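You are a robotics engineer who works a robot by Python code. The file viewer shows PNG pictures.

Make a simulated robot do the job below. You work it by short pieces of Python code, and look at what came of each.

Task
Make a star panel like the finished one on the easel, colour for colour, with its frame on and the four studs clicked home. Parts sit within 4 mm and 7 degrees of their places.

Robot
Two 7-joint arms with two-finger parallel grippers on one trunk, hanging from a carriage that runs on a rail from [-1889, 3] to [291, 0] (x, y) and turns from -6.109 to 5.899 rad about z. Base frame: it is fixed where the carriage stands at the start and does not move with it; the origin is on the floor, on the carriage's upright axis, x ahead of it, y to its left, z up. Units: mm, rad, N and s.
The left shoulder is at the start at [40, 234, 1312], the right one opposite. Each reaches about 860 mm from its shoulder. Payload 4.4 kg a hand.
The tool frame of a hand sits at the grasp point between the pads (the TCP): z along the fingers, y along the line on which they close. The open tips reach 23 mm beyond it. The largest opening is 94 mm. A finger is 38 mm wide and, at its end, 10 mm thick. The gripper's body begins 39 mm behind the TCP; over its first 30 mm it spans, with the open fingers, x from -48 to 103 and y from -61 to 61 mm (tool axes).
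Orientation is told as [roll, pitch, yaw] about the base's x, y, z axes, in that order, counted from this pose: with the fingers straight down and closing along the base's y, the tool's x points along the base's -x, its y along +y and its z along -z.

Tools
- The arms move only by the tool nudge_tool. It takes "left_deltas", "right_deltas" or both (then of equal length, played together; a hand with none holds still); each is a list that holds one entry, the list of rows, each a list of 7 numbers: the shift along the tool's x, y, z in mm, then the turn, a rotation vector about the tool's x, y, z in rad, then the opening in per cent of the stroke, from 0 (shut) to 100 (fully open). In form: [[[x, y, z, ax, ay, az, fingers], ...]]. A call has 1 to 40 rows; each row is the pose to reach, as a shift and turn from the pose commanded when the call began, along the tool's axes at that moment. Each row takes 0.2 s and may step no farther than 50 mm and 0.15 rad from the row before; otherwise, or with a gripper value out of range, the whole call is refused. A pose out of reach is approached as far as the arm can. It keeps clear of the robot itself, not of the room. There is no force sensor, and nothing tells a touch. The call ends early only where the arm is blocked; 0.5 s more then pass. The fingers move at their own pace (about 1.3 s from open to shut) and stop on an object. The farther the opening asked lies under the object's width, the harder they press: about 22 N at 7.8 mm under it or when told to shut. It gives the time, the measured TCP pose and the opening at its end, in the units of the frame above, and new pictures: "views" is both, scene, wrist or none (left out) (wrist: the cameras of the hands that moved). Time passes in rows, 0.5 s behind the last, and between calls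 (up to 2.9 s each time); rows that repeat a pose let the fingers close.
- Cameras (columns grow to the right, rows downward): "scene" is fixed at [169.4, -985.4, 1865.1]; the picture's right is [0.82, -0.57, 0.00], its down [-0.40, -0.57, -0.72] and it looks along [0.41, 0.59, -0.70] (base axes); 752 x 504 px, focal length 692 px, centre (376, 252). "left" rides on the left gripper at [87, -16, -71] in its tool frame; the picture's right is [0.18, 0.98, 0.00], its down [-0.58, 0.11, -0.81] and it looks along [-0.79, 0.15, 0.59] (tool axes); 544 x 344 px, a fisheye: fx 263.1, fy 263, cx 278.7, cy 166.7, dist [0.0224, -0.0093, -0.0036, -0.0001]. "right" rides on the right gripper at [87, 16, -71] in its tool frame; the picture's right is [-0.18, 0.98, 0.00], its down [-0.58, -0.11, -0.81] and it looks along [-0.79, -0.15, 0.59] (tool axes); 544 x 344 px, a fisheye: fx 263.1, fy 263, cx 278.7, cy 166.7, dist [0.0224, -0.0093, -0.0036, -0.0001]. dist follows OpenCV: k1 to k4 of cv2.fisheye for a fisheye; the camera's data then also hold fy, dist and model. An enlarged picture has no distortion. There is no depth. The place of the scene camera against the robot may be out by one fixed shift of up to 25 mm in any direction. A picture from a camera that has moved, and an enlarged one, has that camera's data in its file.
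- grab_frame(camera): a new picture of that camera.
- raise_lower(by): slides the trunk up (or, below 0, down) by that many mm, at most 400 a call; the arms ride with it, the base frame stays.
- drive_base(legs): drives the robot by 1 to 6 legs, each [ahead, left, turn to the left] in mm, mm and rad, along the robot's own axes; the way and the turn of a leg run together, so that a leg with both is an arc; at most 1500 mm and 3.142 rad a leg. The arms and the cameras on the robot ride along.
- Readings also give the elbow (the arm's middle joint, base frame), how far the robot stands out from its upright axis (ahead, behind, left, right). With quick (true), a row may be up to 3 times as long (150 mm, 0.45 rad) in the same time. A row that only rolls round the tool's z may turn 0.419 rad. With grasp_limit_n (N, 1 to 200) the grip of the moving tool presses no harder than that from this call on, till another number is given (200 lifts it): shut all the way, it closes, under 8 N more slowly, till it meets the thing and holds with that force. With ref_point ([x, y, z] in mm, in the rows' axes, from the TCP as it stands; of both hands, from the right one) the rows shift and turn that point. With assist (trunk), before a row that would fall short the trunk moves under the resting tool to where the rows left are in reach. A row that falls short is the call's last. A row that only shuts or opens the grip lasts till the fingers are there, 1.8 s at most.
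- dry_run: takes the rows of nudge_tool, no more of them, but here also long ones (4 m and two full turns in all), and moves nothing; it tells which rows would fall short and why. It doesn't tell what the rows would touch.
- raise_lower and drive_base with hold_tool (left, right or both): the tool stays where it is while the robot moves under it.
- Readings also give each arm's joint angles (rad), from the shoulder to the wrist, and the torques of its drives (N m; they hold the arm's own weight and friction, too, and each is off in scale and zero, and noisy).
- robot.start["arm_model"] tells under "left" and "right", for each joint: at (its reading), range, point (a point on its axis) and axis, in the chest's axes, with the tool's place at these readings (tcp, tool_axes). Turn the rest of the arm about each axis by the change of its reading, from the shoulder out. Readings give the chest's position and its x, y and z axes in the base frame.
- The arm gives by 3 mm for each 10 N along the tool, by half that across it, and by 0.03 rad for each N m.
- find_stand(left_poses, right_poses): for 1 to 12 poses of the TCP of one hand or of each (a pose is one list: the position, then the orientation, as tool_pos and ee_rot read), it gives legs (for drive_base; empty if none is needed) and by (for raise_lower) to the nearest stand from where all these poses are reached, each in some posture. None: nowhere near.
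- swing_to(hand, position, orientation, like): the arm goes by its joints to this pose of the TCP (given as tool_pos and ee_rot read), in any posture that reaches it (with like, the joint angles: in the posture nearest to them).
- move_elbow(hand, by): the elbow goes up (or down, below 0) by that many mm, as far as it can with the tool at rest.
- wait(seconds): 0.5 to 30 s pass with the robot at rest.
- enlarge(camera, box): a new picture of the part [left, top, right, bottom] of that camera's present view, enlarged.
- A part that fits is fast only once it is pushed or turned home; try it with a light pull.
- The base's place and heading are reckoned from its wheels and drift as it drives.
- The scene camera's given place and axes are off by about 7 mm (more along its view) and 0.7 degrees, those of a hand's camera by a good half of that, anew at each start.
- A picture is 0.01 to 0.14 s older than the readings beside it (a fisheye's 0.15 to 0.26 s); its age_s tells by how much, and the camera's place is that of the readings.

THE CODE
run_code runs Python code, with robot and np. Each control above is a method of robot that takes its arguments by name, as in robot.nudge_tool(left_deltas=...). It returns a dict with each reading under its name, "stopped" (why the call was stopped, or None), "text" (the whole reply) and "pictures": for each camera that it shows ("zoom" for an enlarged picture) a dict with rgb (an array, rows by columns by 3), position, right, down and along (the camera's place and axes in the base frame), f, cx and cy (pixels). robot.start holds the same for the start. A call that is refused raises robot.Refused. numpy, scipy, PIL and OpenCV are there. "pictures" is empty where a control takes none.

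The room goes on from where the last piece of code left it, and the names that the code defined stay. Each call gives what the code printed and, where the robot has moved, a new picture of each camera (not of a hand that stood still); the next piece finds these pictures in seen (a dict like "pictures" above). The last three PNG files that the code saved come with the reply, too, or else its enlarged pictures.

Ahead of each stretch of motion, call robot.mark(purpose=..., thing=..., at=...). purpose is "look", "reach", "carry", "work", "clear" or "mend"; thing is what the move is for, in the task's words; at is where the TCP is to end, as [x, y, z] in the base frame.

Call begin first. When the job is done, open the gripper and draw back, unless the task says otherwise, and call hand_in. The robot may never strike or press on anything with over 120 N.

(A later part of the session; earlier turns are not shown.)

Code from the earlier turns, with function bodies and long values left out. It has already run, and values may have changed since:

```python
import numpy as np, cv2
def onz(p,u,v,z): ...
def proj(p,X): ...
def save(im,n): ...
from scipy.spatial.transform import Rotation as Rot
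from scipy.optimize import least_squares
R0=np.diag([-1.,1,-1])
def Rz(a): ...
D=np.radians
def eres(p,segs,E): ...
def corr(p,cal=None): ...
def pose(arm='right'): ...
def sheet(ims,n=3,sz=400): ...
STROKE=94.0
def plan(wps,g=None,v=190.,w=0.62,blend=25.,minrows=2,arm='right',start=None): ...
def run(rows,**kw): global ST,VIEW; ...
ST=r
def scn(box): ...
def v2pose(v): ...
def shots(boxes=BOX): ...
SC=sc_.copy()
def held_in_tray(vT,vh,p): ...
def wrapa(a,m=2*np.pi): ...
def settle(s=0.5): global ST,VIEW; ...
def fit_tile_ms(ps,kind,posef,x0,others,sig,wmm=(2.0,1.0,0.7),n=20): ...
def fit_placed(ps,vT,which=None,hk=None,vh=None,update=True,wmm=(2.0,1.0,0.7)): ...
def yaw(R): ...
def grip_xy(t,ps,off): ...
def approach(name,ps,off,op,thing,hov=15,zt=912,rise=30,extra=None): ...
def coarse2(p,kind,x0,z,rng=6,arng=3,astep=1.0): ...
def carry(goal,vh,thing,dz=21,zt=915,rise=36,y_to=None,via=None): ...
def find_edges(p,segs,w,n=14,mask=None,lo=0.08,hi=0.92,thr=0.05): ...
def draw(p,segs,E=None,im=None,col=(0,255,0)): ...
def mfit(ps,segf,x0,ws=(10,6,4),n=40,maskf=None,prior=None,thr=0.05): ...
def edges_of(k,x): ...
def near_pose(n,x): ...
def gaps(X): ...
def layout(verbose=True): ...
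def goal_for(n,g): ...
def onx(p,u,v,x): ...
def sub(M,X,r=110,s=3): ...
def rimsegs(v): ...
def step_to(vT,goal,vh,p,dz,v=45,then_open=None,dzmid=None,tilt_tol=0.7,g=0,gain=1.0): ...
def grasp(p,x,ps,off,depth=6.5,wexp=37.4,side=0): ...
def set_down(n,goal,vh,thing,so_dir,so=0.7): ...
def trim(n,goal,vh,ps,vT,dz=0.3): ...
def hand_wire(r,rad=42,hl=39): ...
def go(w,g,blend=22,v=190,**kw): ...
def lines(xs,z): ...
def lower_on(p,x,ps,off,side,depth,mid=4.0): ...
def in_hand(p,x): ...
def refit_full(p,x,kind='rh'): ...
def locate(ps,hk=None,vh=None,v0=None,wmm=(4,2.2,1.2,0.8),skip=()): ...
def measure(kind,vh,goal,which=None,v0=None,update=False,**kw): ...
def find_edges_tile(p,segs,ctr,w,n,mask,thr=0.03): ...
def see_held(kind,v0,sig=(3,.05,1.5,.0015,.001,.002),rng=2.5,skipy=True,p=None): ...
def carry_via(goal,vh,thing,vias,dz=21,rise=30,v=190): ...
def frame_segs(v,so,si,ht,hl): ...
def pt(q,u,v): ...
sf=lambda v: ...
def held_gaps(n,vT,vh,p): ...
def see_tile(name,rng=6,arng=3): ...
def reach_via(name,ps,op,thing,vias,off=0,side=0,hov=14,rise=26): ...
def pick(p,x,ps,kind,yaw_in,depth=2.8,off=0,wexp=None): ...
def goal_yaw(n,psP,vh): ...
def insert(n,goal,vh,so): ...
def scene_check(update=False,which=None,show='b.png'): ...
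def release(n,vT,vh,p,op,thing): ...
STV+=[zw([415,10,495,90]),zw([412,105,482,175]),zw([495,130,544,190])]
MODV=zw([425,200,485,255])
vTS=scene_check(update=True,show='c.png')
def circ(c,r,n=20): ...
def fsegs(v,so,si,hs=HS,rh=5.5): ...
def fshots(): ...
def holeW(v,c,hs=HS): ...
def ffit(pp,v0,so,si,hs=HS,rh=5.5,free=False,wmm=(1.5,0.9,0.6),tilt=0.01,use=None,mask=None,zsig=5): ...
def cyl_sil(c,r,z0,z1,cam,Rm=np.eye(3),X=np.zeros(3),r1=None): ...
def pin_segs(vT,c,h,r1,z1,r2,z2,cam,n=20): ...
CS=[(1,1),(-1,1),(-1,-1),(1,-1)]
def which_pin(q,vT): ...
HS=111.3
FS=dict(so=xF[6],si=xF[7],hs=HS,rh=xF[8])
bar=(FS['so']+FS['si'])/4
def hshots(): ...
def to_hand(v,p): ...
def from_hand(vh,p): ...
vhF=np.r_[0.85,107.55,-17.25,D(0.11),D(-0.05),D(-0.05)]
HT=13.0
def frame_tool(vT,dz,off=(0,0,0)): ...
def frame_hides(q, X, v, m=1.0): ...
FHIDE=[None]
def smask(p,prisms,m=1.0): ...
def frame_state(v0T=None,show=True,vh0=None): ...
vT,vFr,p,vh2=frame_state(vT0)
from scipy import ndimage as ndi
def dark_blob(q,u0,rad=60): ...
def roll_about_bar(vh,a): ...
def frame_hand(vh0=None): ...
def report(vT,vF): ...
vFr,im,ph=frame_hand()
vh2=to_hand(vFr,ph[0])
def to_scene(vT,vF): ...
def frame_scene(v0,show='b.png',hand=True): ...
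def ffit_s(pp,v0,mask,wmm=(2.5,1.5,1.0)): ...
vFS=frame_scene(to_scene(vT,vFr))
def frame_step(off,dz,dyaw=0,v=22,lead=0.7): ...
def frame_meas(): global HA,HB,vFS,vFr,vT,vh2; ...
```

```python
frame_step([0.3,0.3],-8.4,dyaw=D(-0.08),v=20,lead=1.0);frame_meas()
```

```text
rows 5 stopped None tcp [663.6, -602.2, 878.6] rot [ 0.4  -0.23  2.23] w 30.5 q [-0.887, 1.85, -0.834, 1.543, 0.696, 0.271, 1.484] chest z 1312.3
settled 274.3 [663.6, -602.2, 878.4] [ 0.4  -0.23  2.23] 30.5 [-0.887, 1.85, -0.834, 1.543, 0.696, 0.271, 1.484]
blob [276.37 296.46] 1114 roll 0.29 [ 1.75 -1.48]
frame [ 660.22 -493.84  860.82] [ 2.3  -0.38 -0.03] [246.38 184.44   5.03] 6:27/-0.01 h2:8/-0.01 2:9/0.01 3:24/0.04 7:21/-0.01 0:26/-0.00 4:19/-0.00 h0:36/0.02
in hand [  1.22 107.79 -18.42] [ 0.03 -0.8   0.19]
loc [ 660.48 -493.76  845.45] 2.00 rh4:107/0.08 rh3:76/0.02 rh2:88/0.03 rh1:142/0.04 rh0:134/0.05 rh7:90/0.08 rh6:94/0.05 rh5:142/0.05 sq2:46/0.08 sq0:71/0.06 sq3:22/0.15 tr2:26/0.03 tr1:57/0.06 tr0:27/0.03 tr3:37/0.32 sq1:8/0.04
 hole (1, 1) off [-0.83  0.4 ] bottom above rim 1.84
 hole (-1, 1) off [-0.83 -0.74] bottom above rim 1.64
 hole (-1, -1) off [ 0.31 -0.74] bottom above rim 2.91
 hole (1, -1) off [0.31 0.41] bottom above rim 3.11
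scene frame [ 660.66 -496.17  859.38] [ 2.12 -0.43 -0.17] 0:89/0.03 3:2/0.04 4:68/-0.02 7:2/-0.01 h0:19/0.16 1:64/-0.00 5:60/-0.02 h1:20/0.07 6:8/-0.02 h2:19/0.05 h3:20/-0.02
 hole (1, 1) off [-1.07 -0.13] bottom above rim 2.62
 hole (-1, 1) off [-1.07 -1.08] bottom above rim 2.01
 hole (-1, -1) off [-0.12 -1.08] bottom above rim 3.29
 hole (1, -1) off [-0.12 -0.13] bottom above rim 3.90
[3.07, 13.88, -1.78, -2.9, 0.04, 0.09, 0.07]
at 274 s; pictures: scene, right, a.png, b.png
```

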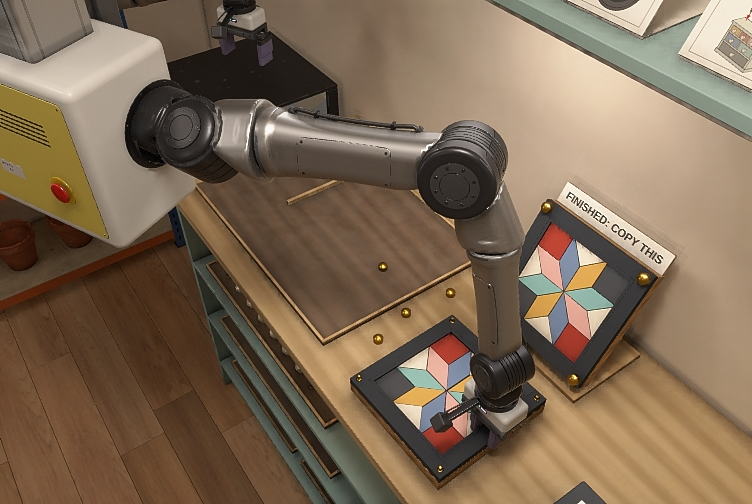

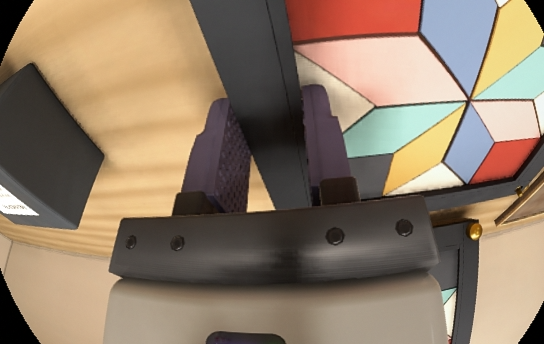

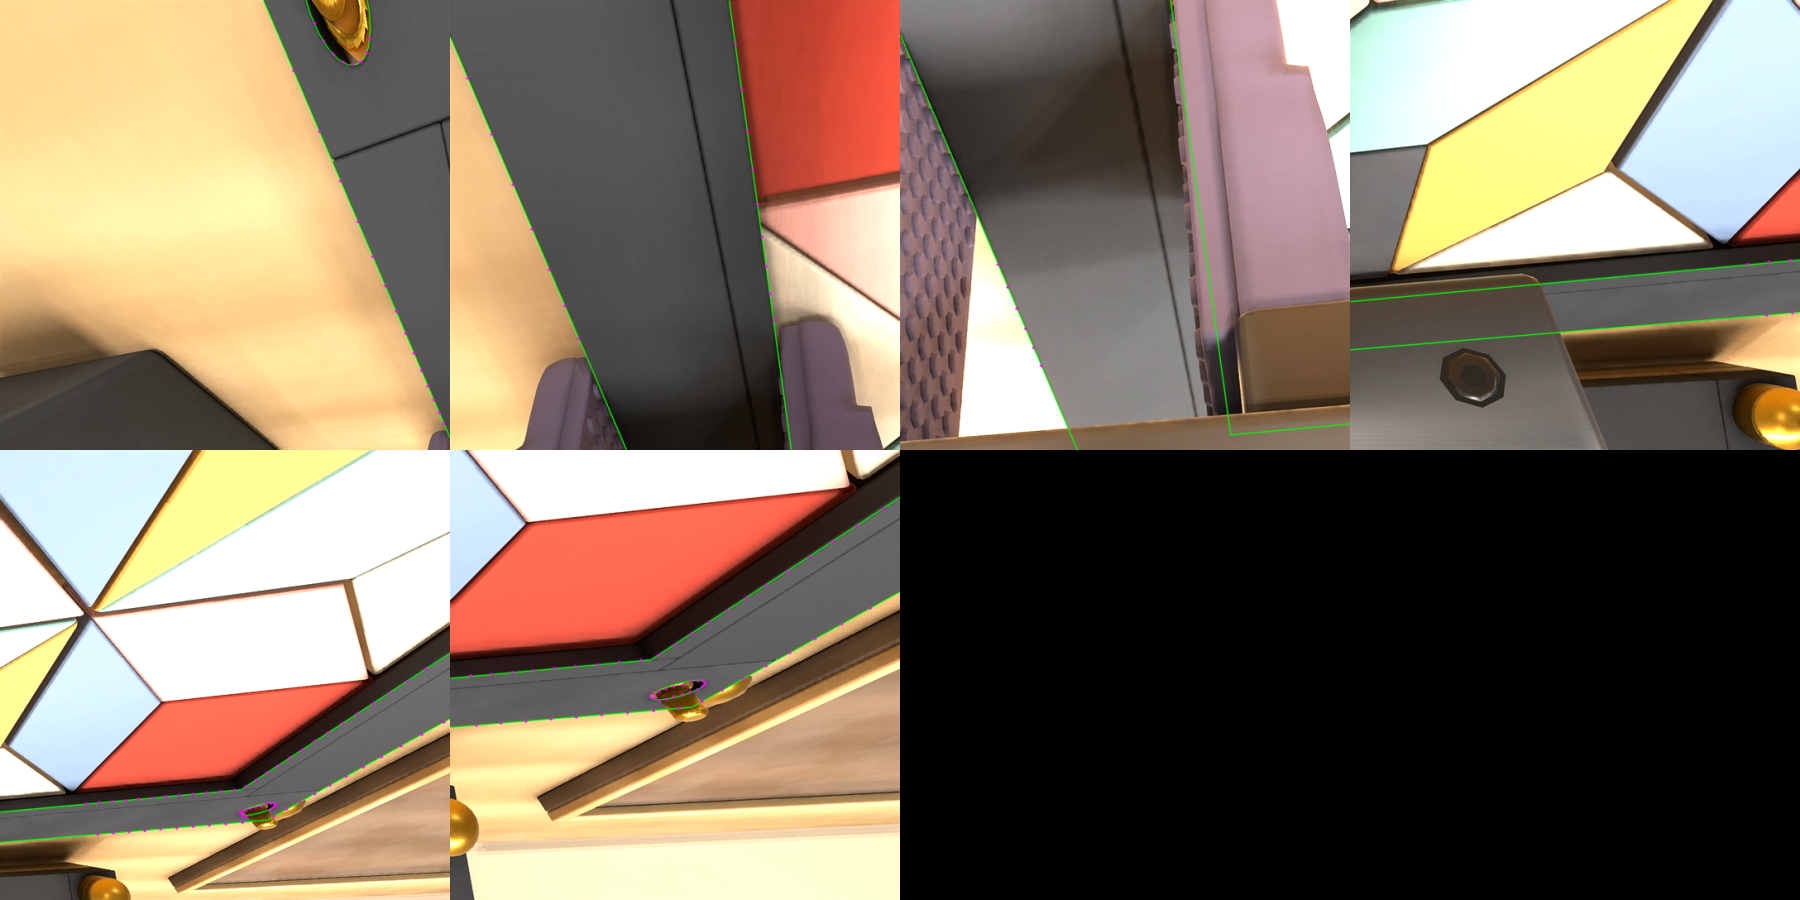

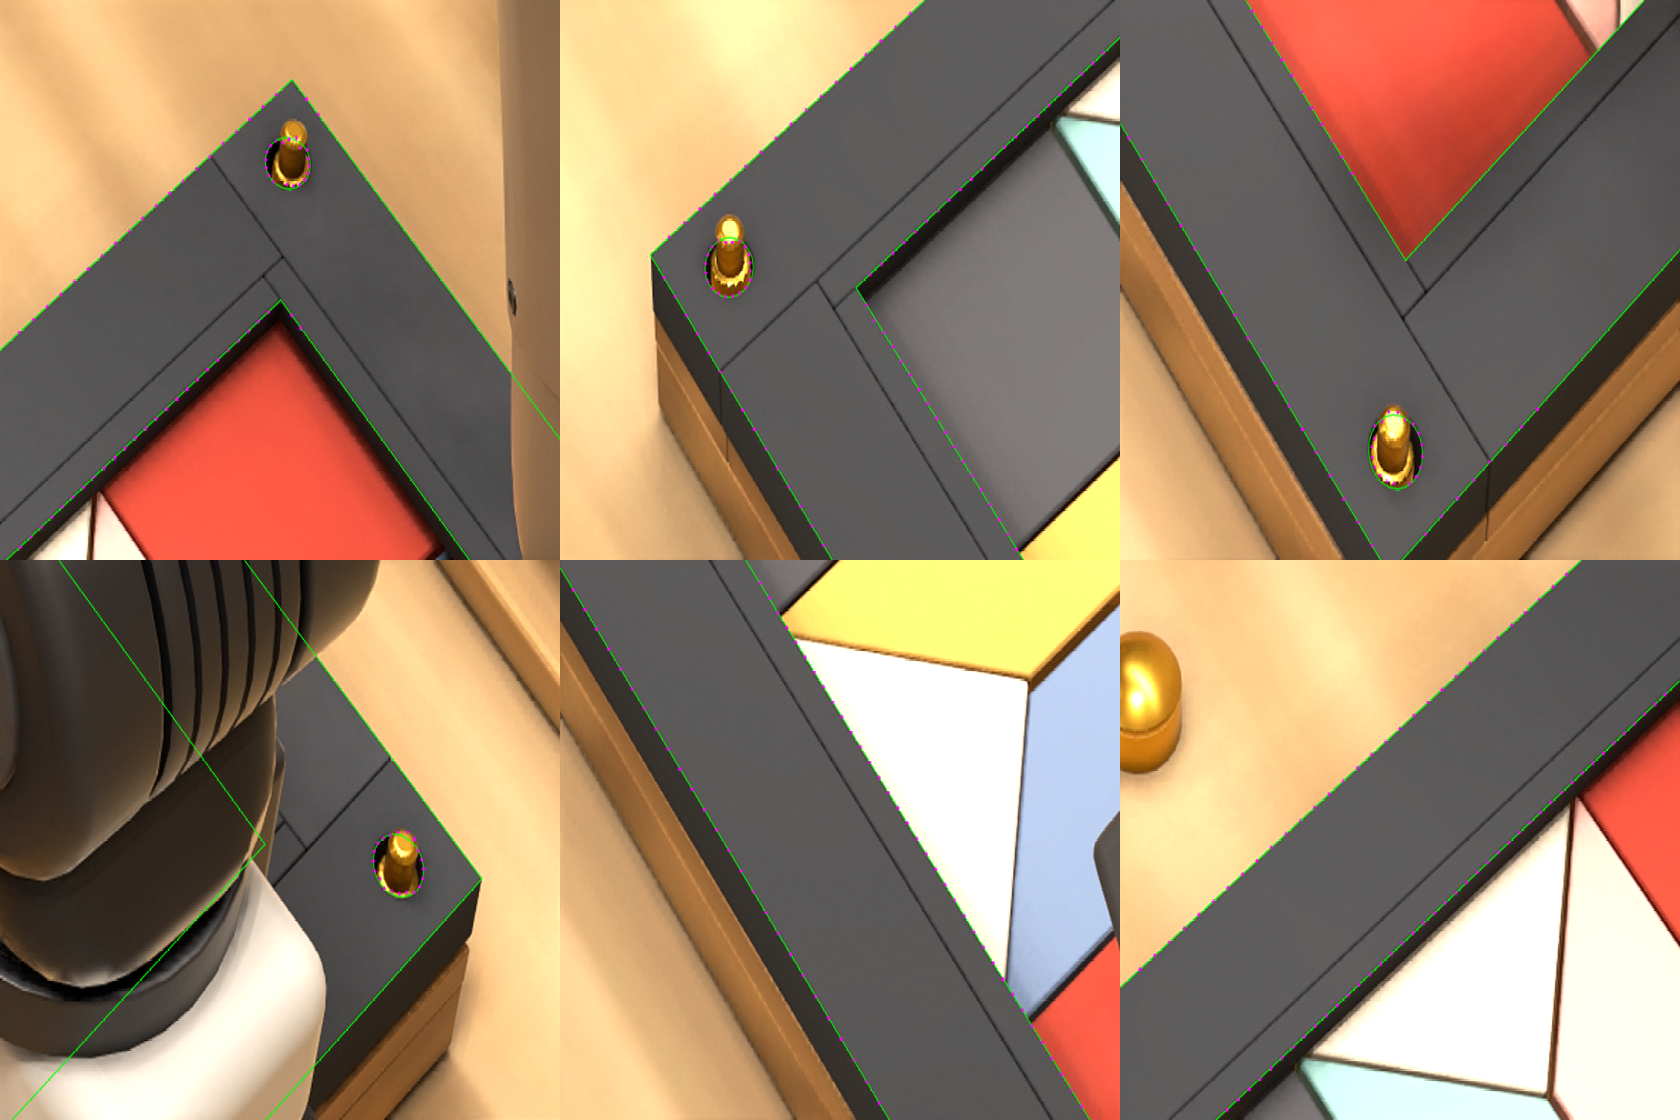

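```python
robot.mark(purpose="clear",thing="frame",at=list(ST['right_tool_pos']))
run([[0,0,0,0,0,0,38/STROKE*100]]);settle()
X_,Rm_=v2pose(vTS);vFS=frame_scene(np.r_[X_+[-0.4,-0.4,13.4],vTS[3]+D(0.15),vTS[4:]]);HB=report(vTS,vFS)
SS=[scn([int(u-16),int(v-11),int(u+16),int(v+11)]) for u,v in [(378,339),(406,313),(450,293),(383,267)]]
save(sheet([q['rgb'] for q in STV]+[MODV['rgb']],4,480),'a.png');save(sheet([q['rgb'] for q in SS],2,700),'c.png')
```

```text
rows 1 stopped None tcp [663.6, -602.1, 878.4] rot [ 0.4  -0.23  2.23] w 37.7 q [-0.887, 1.85, -0.833, 1.543, 0.696, 0.271, 1.484] chest z 1312.3
settled 275.6 [663.5, -602.1, 878.3] [ 0.4  -0.23  2.23] 37.7 [-0.887, 1.85, -0.833, 1.543, 0.696, 0.271, 1.484]
scene frame [ 660.65 -496.15  858.31] [ 2.16 -0.12 -0.04] 0:90/0.02 3:2/0.05 4:67/-0.02 7:2/-0.03 h0:20/0.04 1:61/-0.00 5:60/-0.02 h1:20/0.08 6:9/-0.00 h2:18/0.11 h3:19/-0.03
 hole (1, 1) off [-1.18  0.03] bottom above rim 1.92
 hole (-1, 1) off [-1.17 -1.05] bottom above rim 1.78
 hole (-1, -1) off [-0.09 -1.05] bottom above rim 1.85
 hole (1, -1) off [-0.09  0.03] bottom above rim 1.99
at 276 s; pictures: scene, right, b.png, a.png, c.png
```

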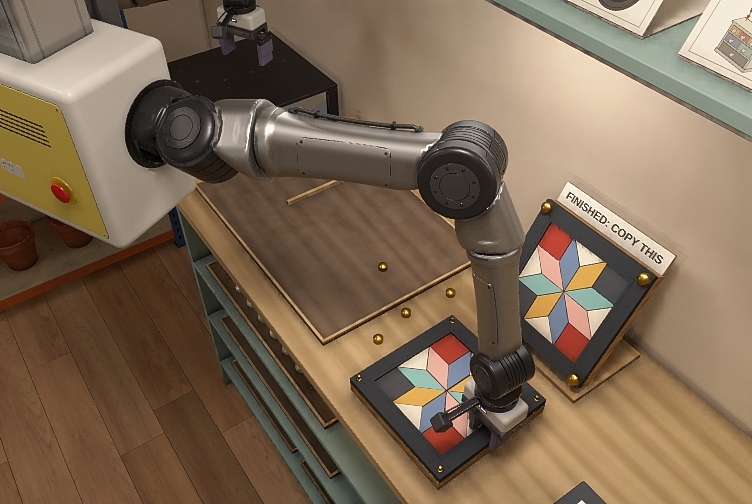

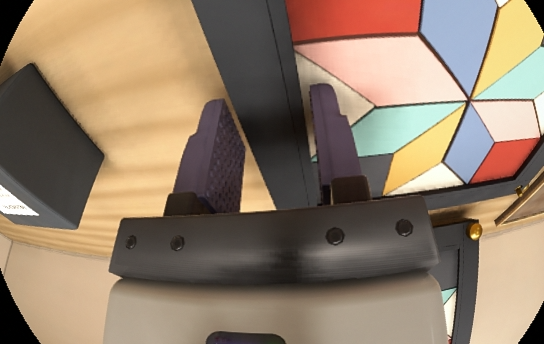

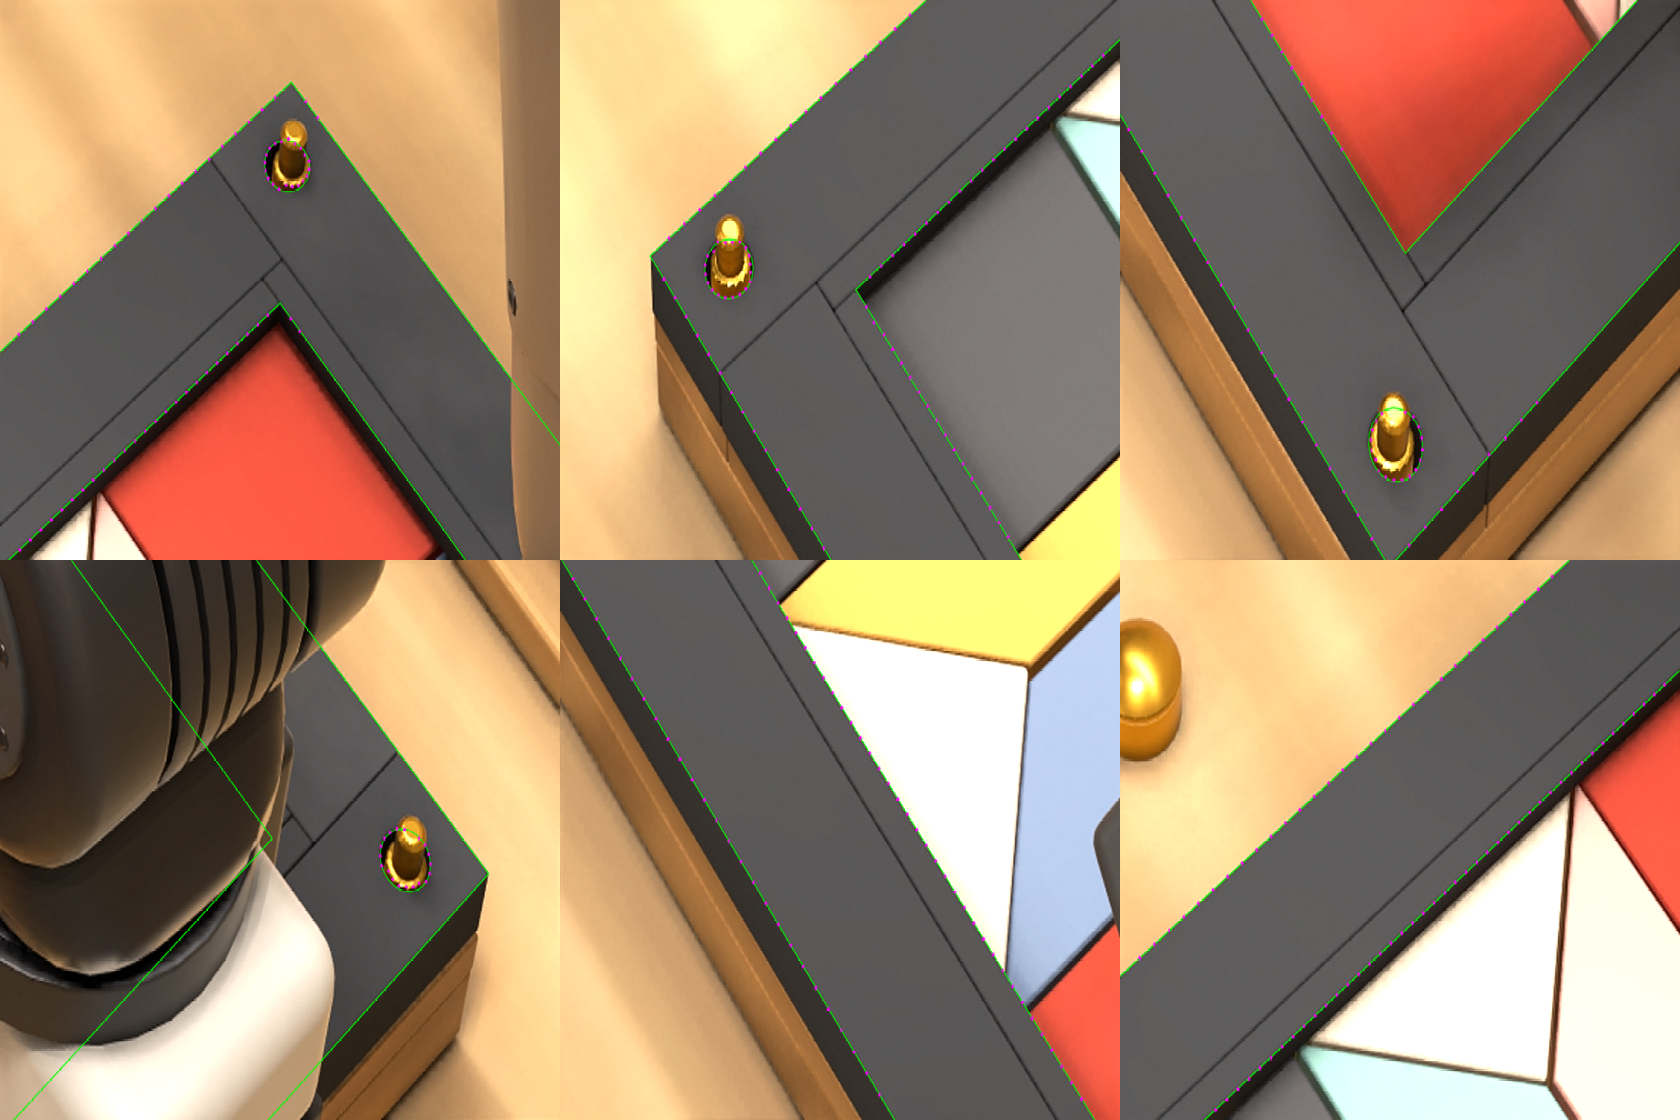

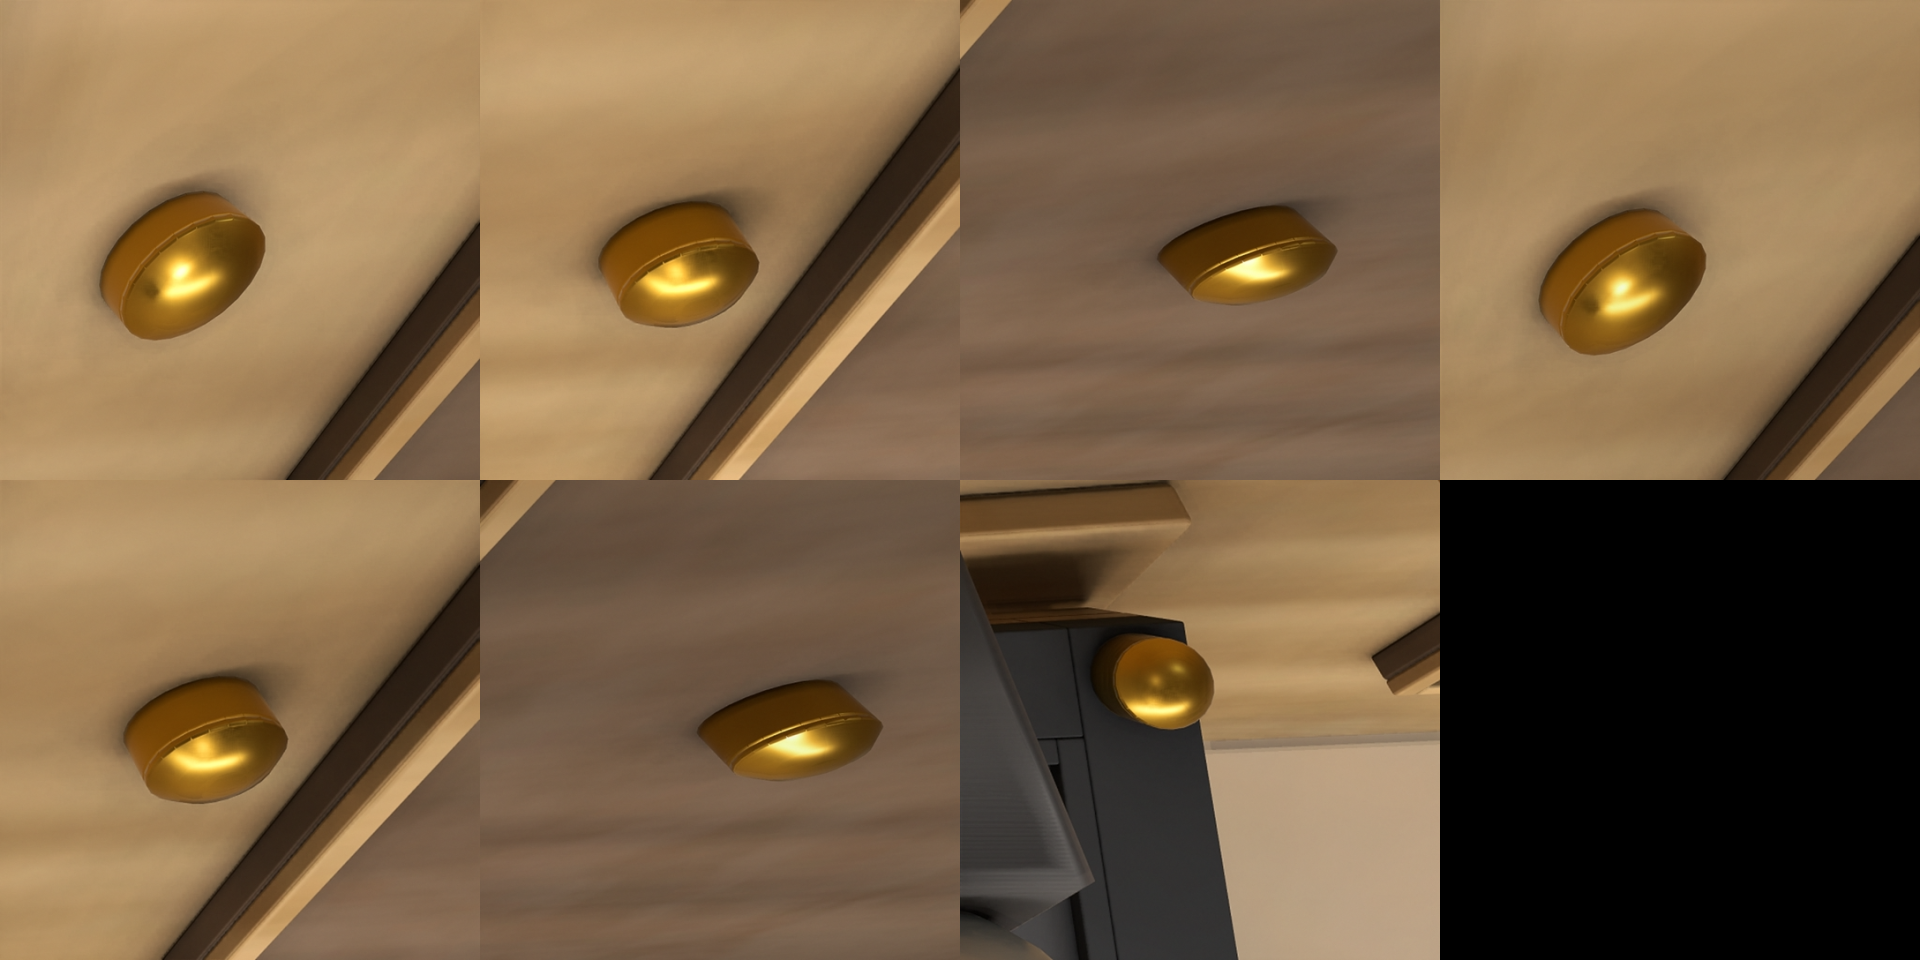

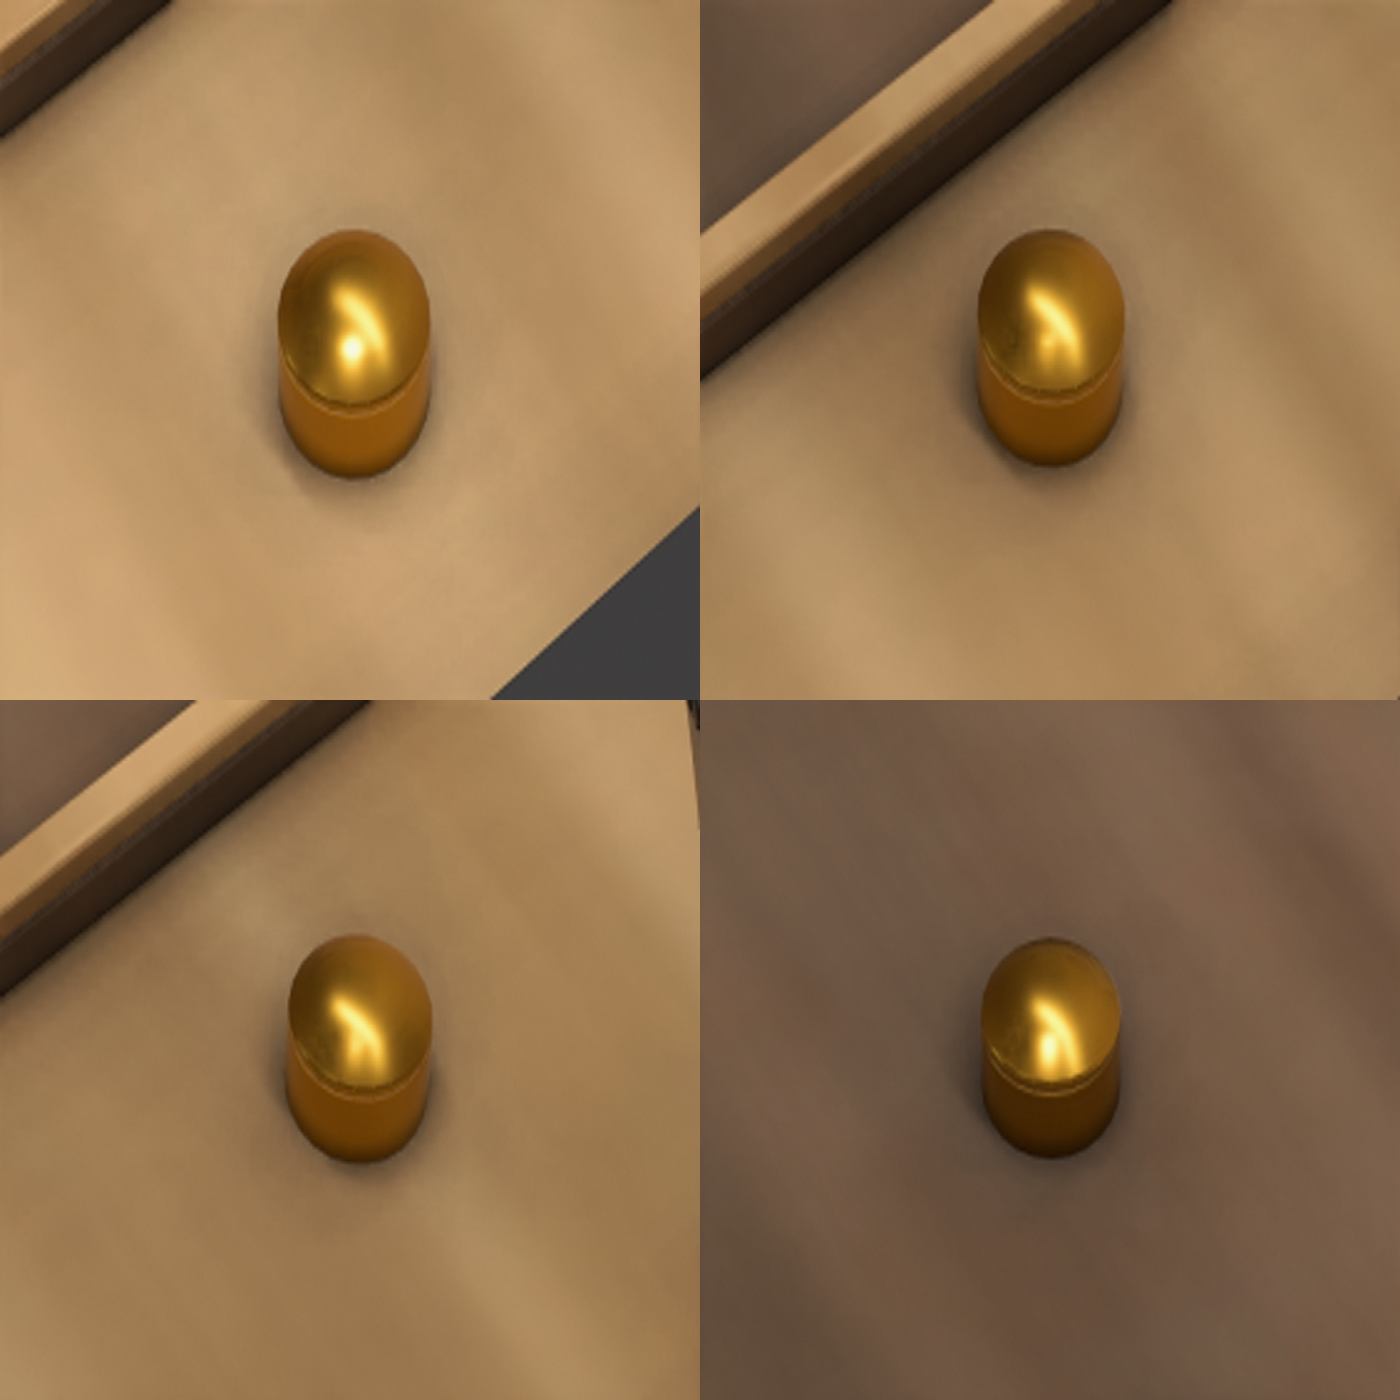

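```python
from scipy.spatial import ConvexHull
NA=48;ANG=np.arange(NA)*2*np.pi/NA;PH=np.linspace(0,np.pi/2*0.97,12)
def stud_pts(r,h1,h2):
    prof=[(r-0.15,0.0),(r,0.5*h1),(r,h1)]+[(r*np.cos(f),h1+h2*np.sin(f)) for f in PH[1:]]
    return np.array([[rr*np.cos(a),rr*np.sin(a),z] for rr,z in prof for a in ANG])
def stud_pairs(q,X,Rm,dims,crease=True):
    Pw=stud_pts(*dims)@Rm.T+X;U=proj(q,Pw);hv=ConvexHull(U).vertices;out=[];i0=hv[0]
    for i in list(hv[1:])+[hv[0]]:
        if np.linalg.norm(Pw[i]-Pw[i0])>1.0: out.append((i0,i));i0=i
    if crease:
        c=Rm.T@(q['position']-X);a=np.arctan2(c[1],c[0])
        out+=[(2*NA+j,2*NA+(j+1)%NA) for j in range(NA) if np.cos(ANG[j]+np.pi/NA-a)>0.45]
    return out
def stud_fit(qs,posef,x0,sig,dimf,wmm=(3,1.5,0.9,0.6),masks=None,crease=False,thr=0.05,quiet=False):
    """posef(x,i)->(X,Rm) base of stud in picture i ; dimf(x)->dims"""
    x=np.array(x0,float);x0=x.copy()
    def segs(x,i,pr):
        X,Rm=posef(x,i);Pw=stud_pts(*dimf(x))@Rm.T+X;return [(Pw[a],Pw[b]) for a,b in pr]
    for w in wmm:
        L=[]
        for i,q in enumerate(qs):
            X,Rm=posef(x,i);pr=stud_pairs(q,X,Rm,dimf(x),crease and w<1);S=segs(x,i,pr);sc=q['f']/((X-q['position'])@q['along']);E=[]
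            for k,s in enumerate(S):
                n=max(1,int(np.linalg.norm(s[0]-s[1])/1.3))
                E+=[(k,*e[1:]) for e in find_edges(q,[s],max(3,round(w*sc)),n,masks[i] if masks else None,0.5/n,1-0.5/n,thr)]
            L.append((i,q,pr,E,1/sc))
        def f(x,split=False):
            R_=[eres(q,segs(x,i,pr),E)*wt/0.15 for i,q,pr,E,wt in L];return R_ if split else np.concatenate(R_+[(x-x0)/np.array(sig)])
        x=least_squares(f,x,loss='cauchy',f_scale=max(1,w*1.5),x_scale='jac').x
    if not quiet: print('stud fit',' '.join('%d/%.2f'%(len(r_),np.median(np.abs(r_))*.15) for r_ in f(x,True) if len(r_)))
    return x,[draw(q,segs(x,i,stud_pairs(q,*posef(x,i),dimf(x),True)),[],im=q['rgb'].copy()) if 0 else draw(q,segs(x,i,pr),E,im=q['rgb'].copy()) for i,q,pr,E,wt in L]
ZS=[817.5,817.5,817.5,825.9];I3=np.eye(3)
p0=np.array([onz(q,*u,z+7)[:2] for q,u,z in zip(SS,np.array([(354,353),(351,347),(360,348),(351,347)])*544/700,ZS)]);print(p0)
x0=np.r_[p0.ravel(),10,10,6]
x,ims=stud_fit(SS,lambda x,i:(np.r_[x[2*i:2*i+2],ZS[i]],I3),x0,[5]*8+[2,2,2],lambda x:x[8:],crease=True);print(x)
xs=x.copy();idx=[0,1,3,0,1,3]
x0=np.r_[xs[0:4],xs[6:8],819.2,827.6,xs[8:]];mp={0:0,1:1,3:2}
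x,ims2=stud_fit(STV,lambda x,i:(np.r_[x[2*mp[idx[i]]:2*mp[idx[i]]+2],x[6] if idx[i]<3 else x[7]],I3),x0,[5]*6+[.3,.3,2,2,2],lambda x:x[8:],wmm=(4,3,1.5,.9,.6),crease=True);print(x)
save(sheet(ims+ims2,4,480),'b.png')
```

```text
[[ 629.01 -307.95]
 [ 713.19 -285.28]
 [ 820.54 -294.9 ]
 [ 745.22 -158.95]]
stud fit 32/0.18 40/0.19 24/0.20 23/0.07
[ 631.22 -305.18  715.56 -282.57  823.7  -292.03  747.7  -157.2    10.83    8.25    2.58]
stud fit 22/0.14 49/0.22 31/0.19 23/0.21 52/0.22 31/0.23
[ 630.86 -301.02  719.48 -278.89  752.27 -155.3   819.21  827.71   12.47    4.15    7.42]
at 276 s; pictures: b.png
```

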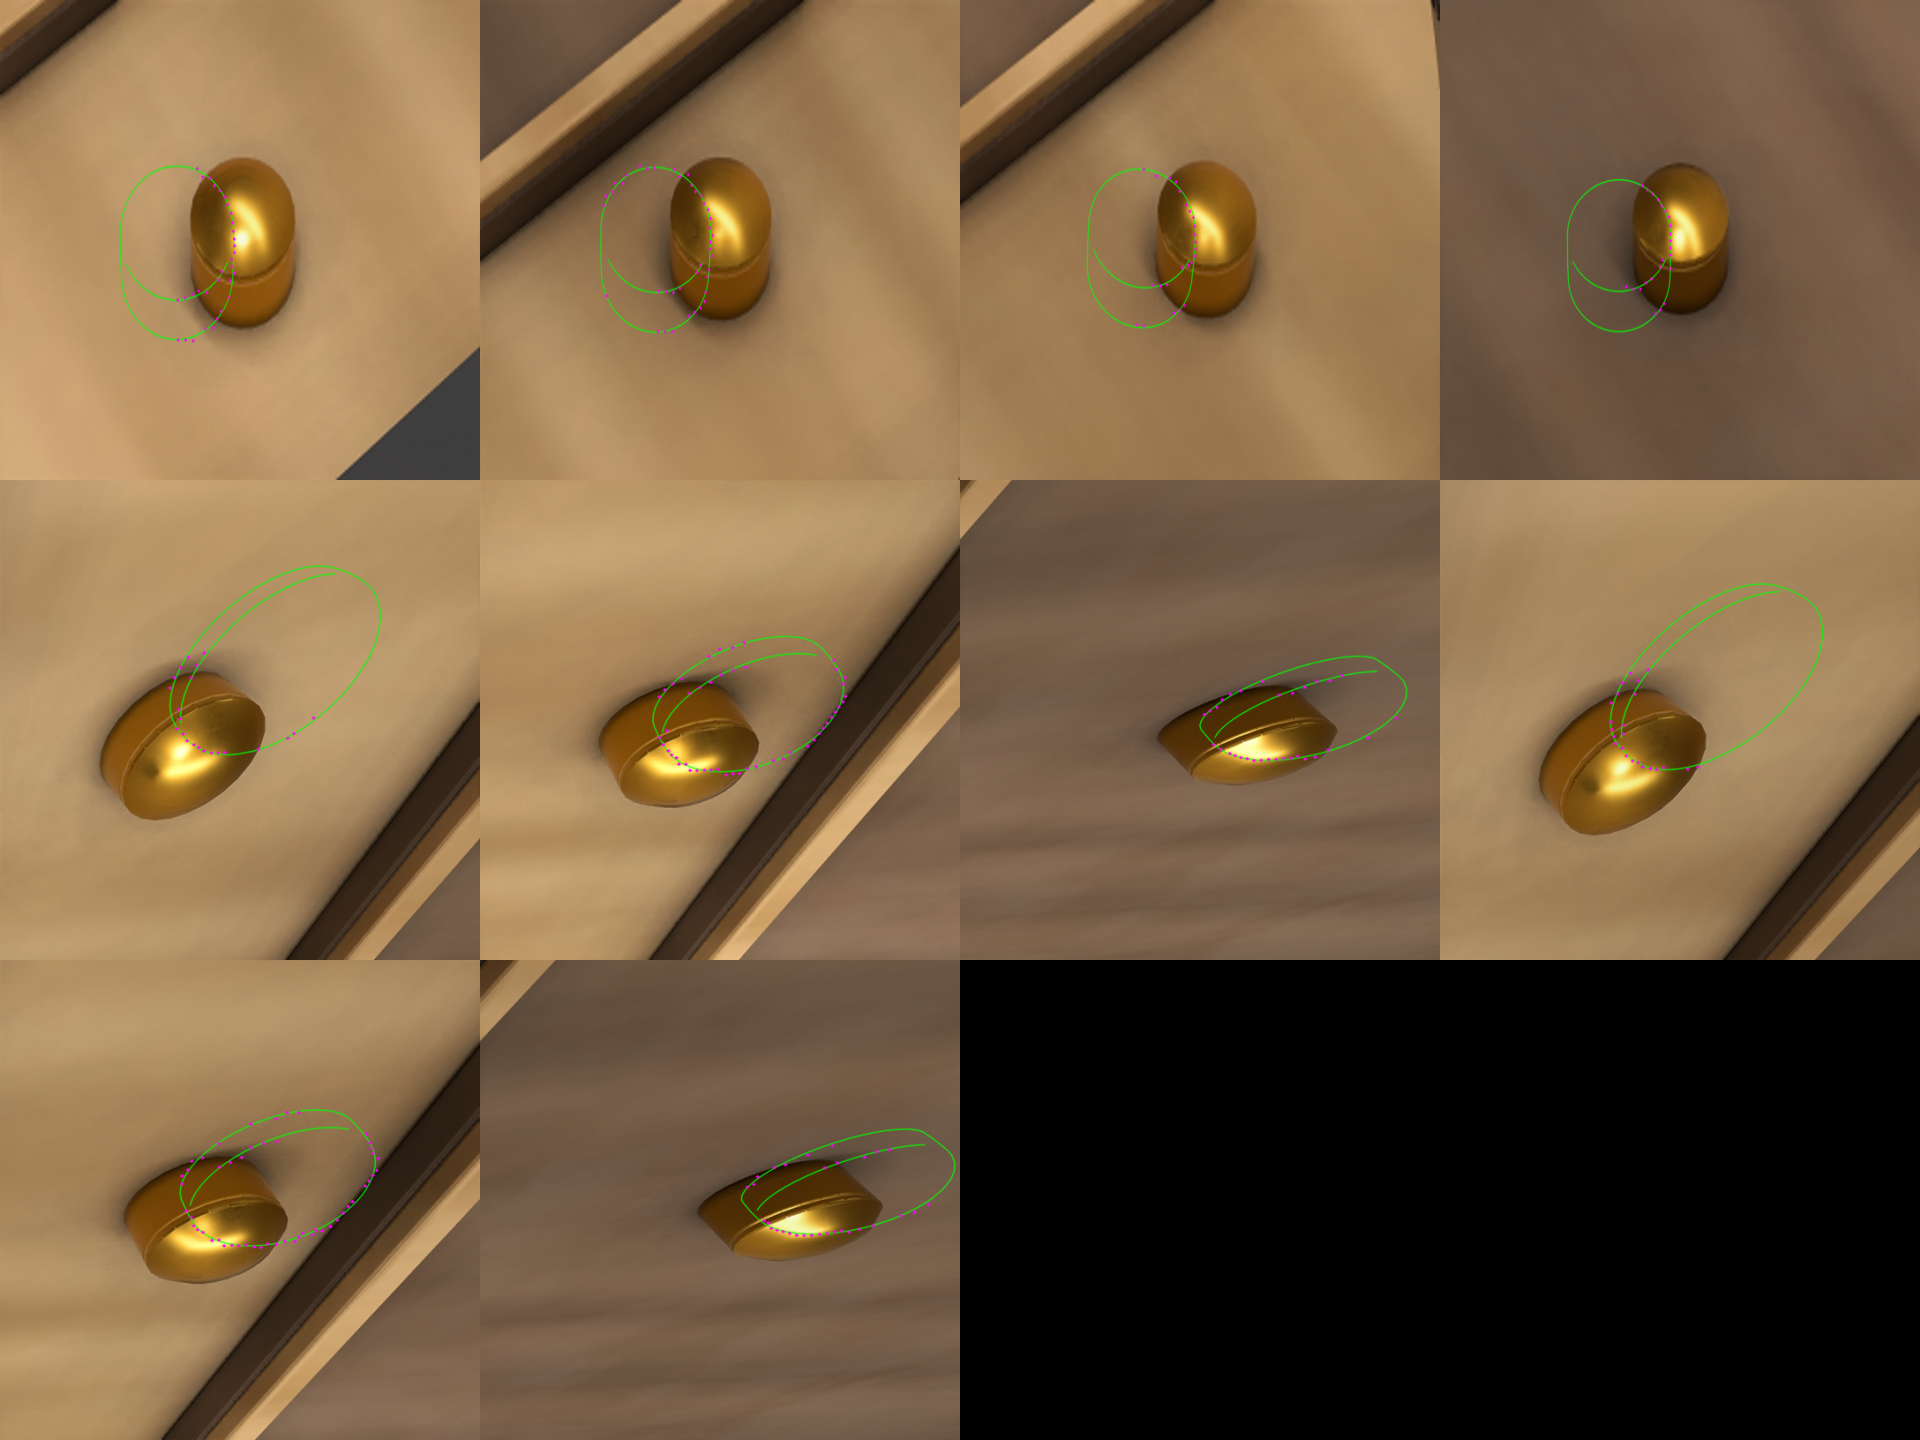

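```python
def gold_blob(q,u0=None,amin=300):
    a=cv2.GaussianBlur(q['rgb'].astype(np.float32),(0,0),1.2);m=(a[...,2]<0.27*a[...,0])&(a[...,0]>50)&(a[...,1]>0.45*a[...,0])
    m=ndi.binary_fill_holes(ndi.binary_opening(m,iterations=2));lab,n=ndi.label(m);best=None
    u0=np.array(a.shape[1::-1])/2 if u0 is None else u0
    for i in range(1,n+1):
        yy,xx=np.nonzero(lab==i)
        if len(xx)<amin: continue
        hull=cv2.convexHull(np.c_[xx,yy].astype(np.int32));M=cv2.moments(hull);c=np.array([M['m10'],M['m01']])/M['m00']+.5
        s=np.linalg.norm(c-u0)/np.sqrt(len(xx))
        if best is None or s<best[0]: best=(s,c)
    return best[1]
p0=np.array([onz(q,*gold_blob(q),z+6.5)[:2] for q,z in zip(SS,ZS)]);print(p0)
x,ims=stud_fit(SS,lambda x,i:(np.r_[x[2*i:2*i+2],ZS[i]],I3),np.r_[p0.ravel(),10,10,5],[5]*8+[2,2,2],lambda x:x[8:],wmm=(2,1.2,.8,.6),crease=True);print(x)
xs=x.copy()
p1=np.array([onz(q,*gold_blob(q),z+6.5)[:2] for q,z in zip(STV,[819.2,819.2,827.6]*2)]);print(p1)
x0=np.r_[p1.ravel(),xs[8:]]
x,ims2=stud_fit(STV,lambda x,i:(np.r_[x[2*i:2*i+2],[819.2,819.2,827.6][i%3]],I3),x0,[5]*12+[2,2,2],lambda x:x[12:],wmm=(2,1.2,.9,.6),crease=True);print(x)
save(sheet(ims+ims2,4,480),'b.png')
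```

```text
[[ 641.37 -312.65]
 [ 725.89 -290.08]
 [ 833.93 -299.98]
 [ 759.08 -163.39]]
stud fit 77/0.05 77/0.05 77/0.04 77/0.07
[ 642.05 -311.69  726.75 -289.07  834.89 -298.96  759.6  -162.66   10.      9.7     3.08]
[[ 639.58 -311.68]
 [ 723.03 -289.33]
 [ 755.57 -163.95]
 [ 639.84 -311.6 ]
 [ 723.49 -289.32]
 [ 756.33 -163.4 ]]
stud fit 77/0.10 79/0.08 76/0.03 76/0.08 79/0.09 75/0.03
[ 640.85 -311.13  725.34 -288.21  757.35 -162.43  641.12 -311.05  725.81 -288.15  758.   -162.01   10.03    9.14    5.3 ]
at 276 s; pictures: b.png
```

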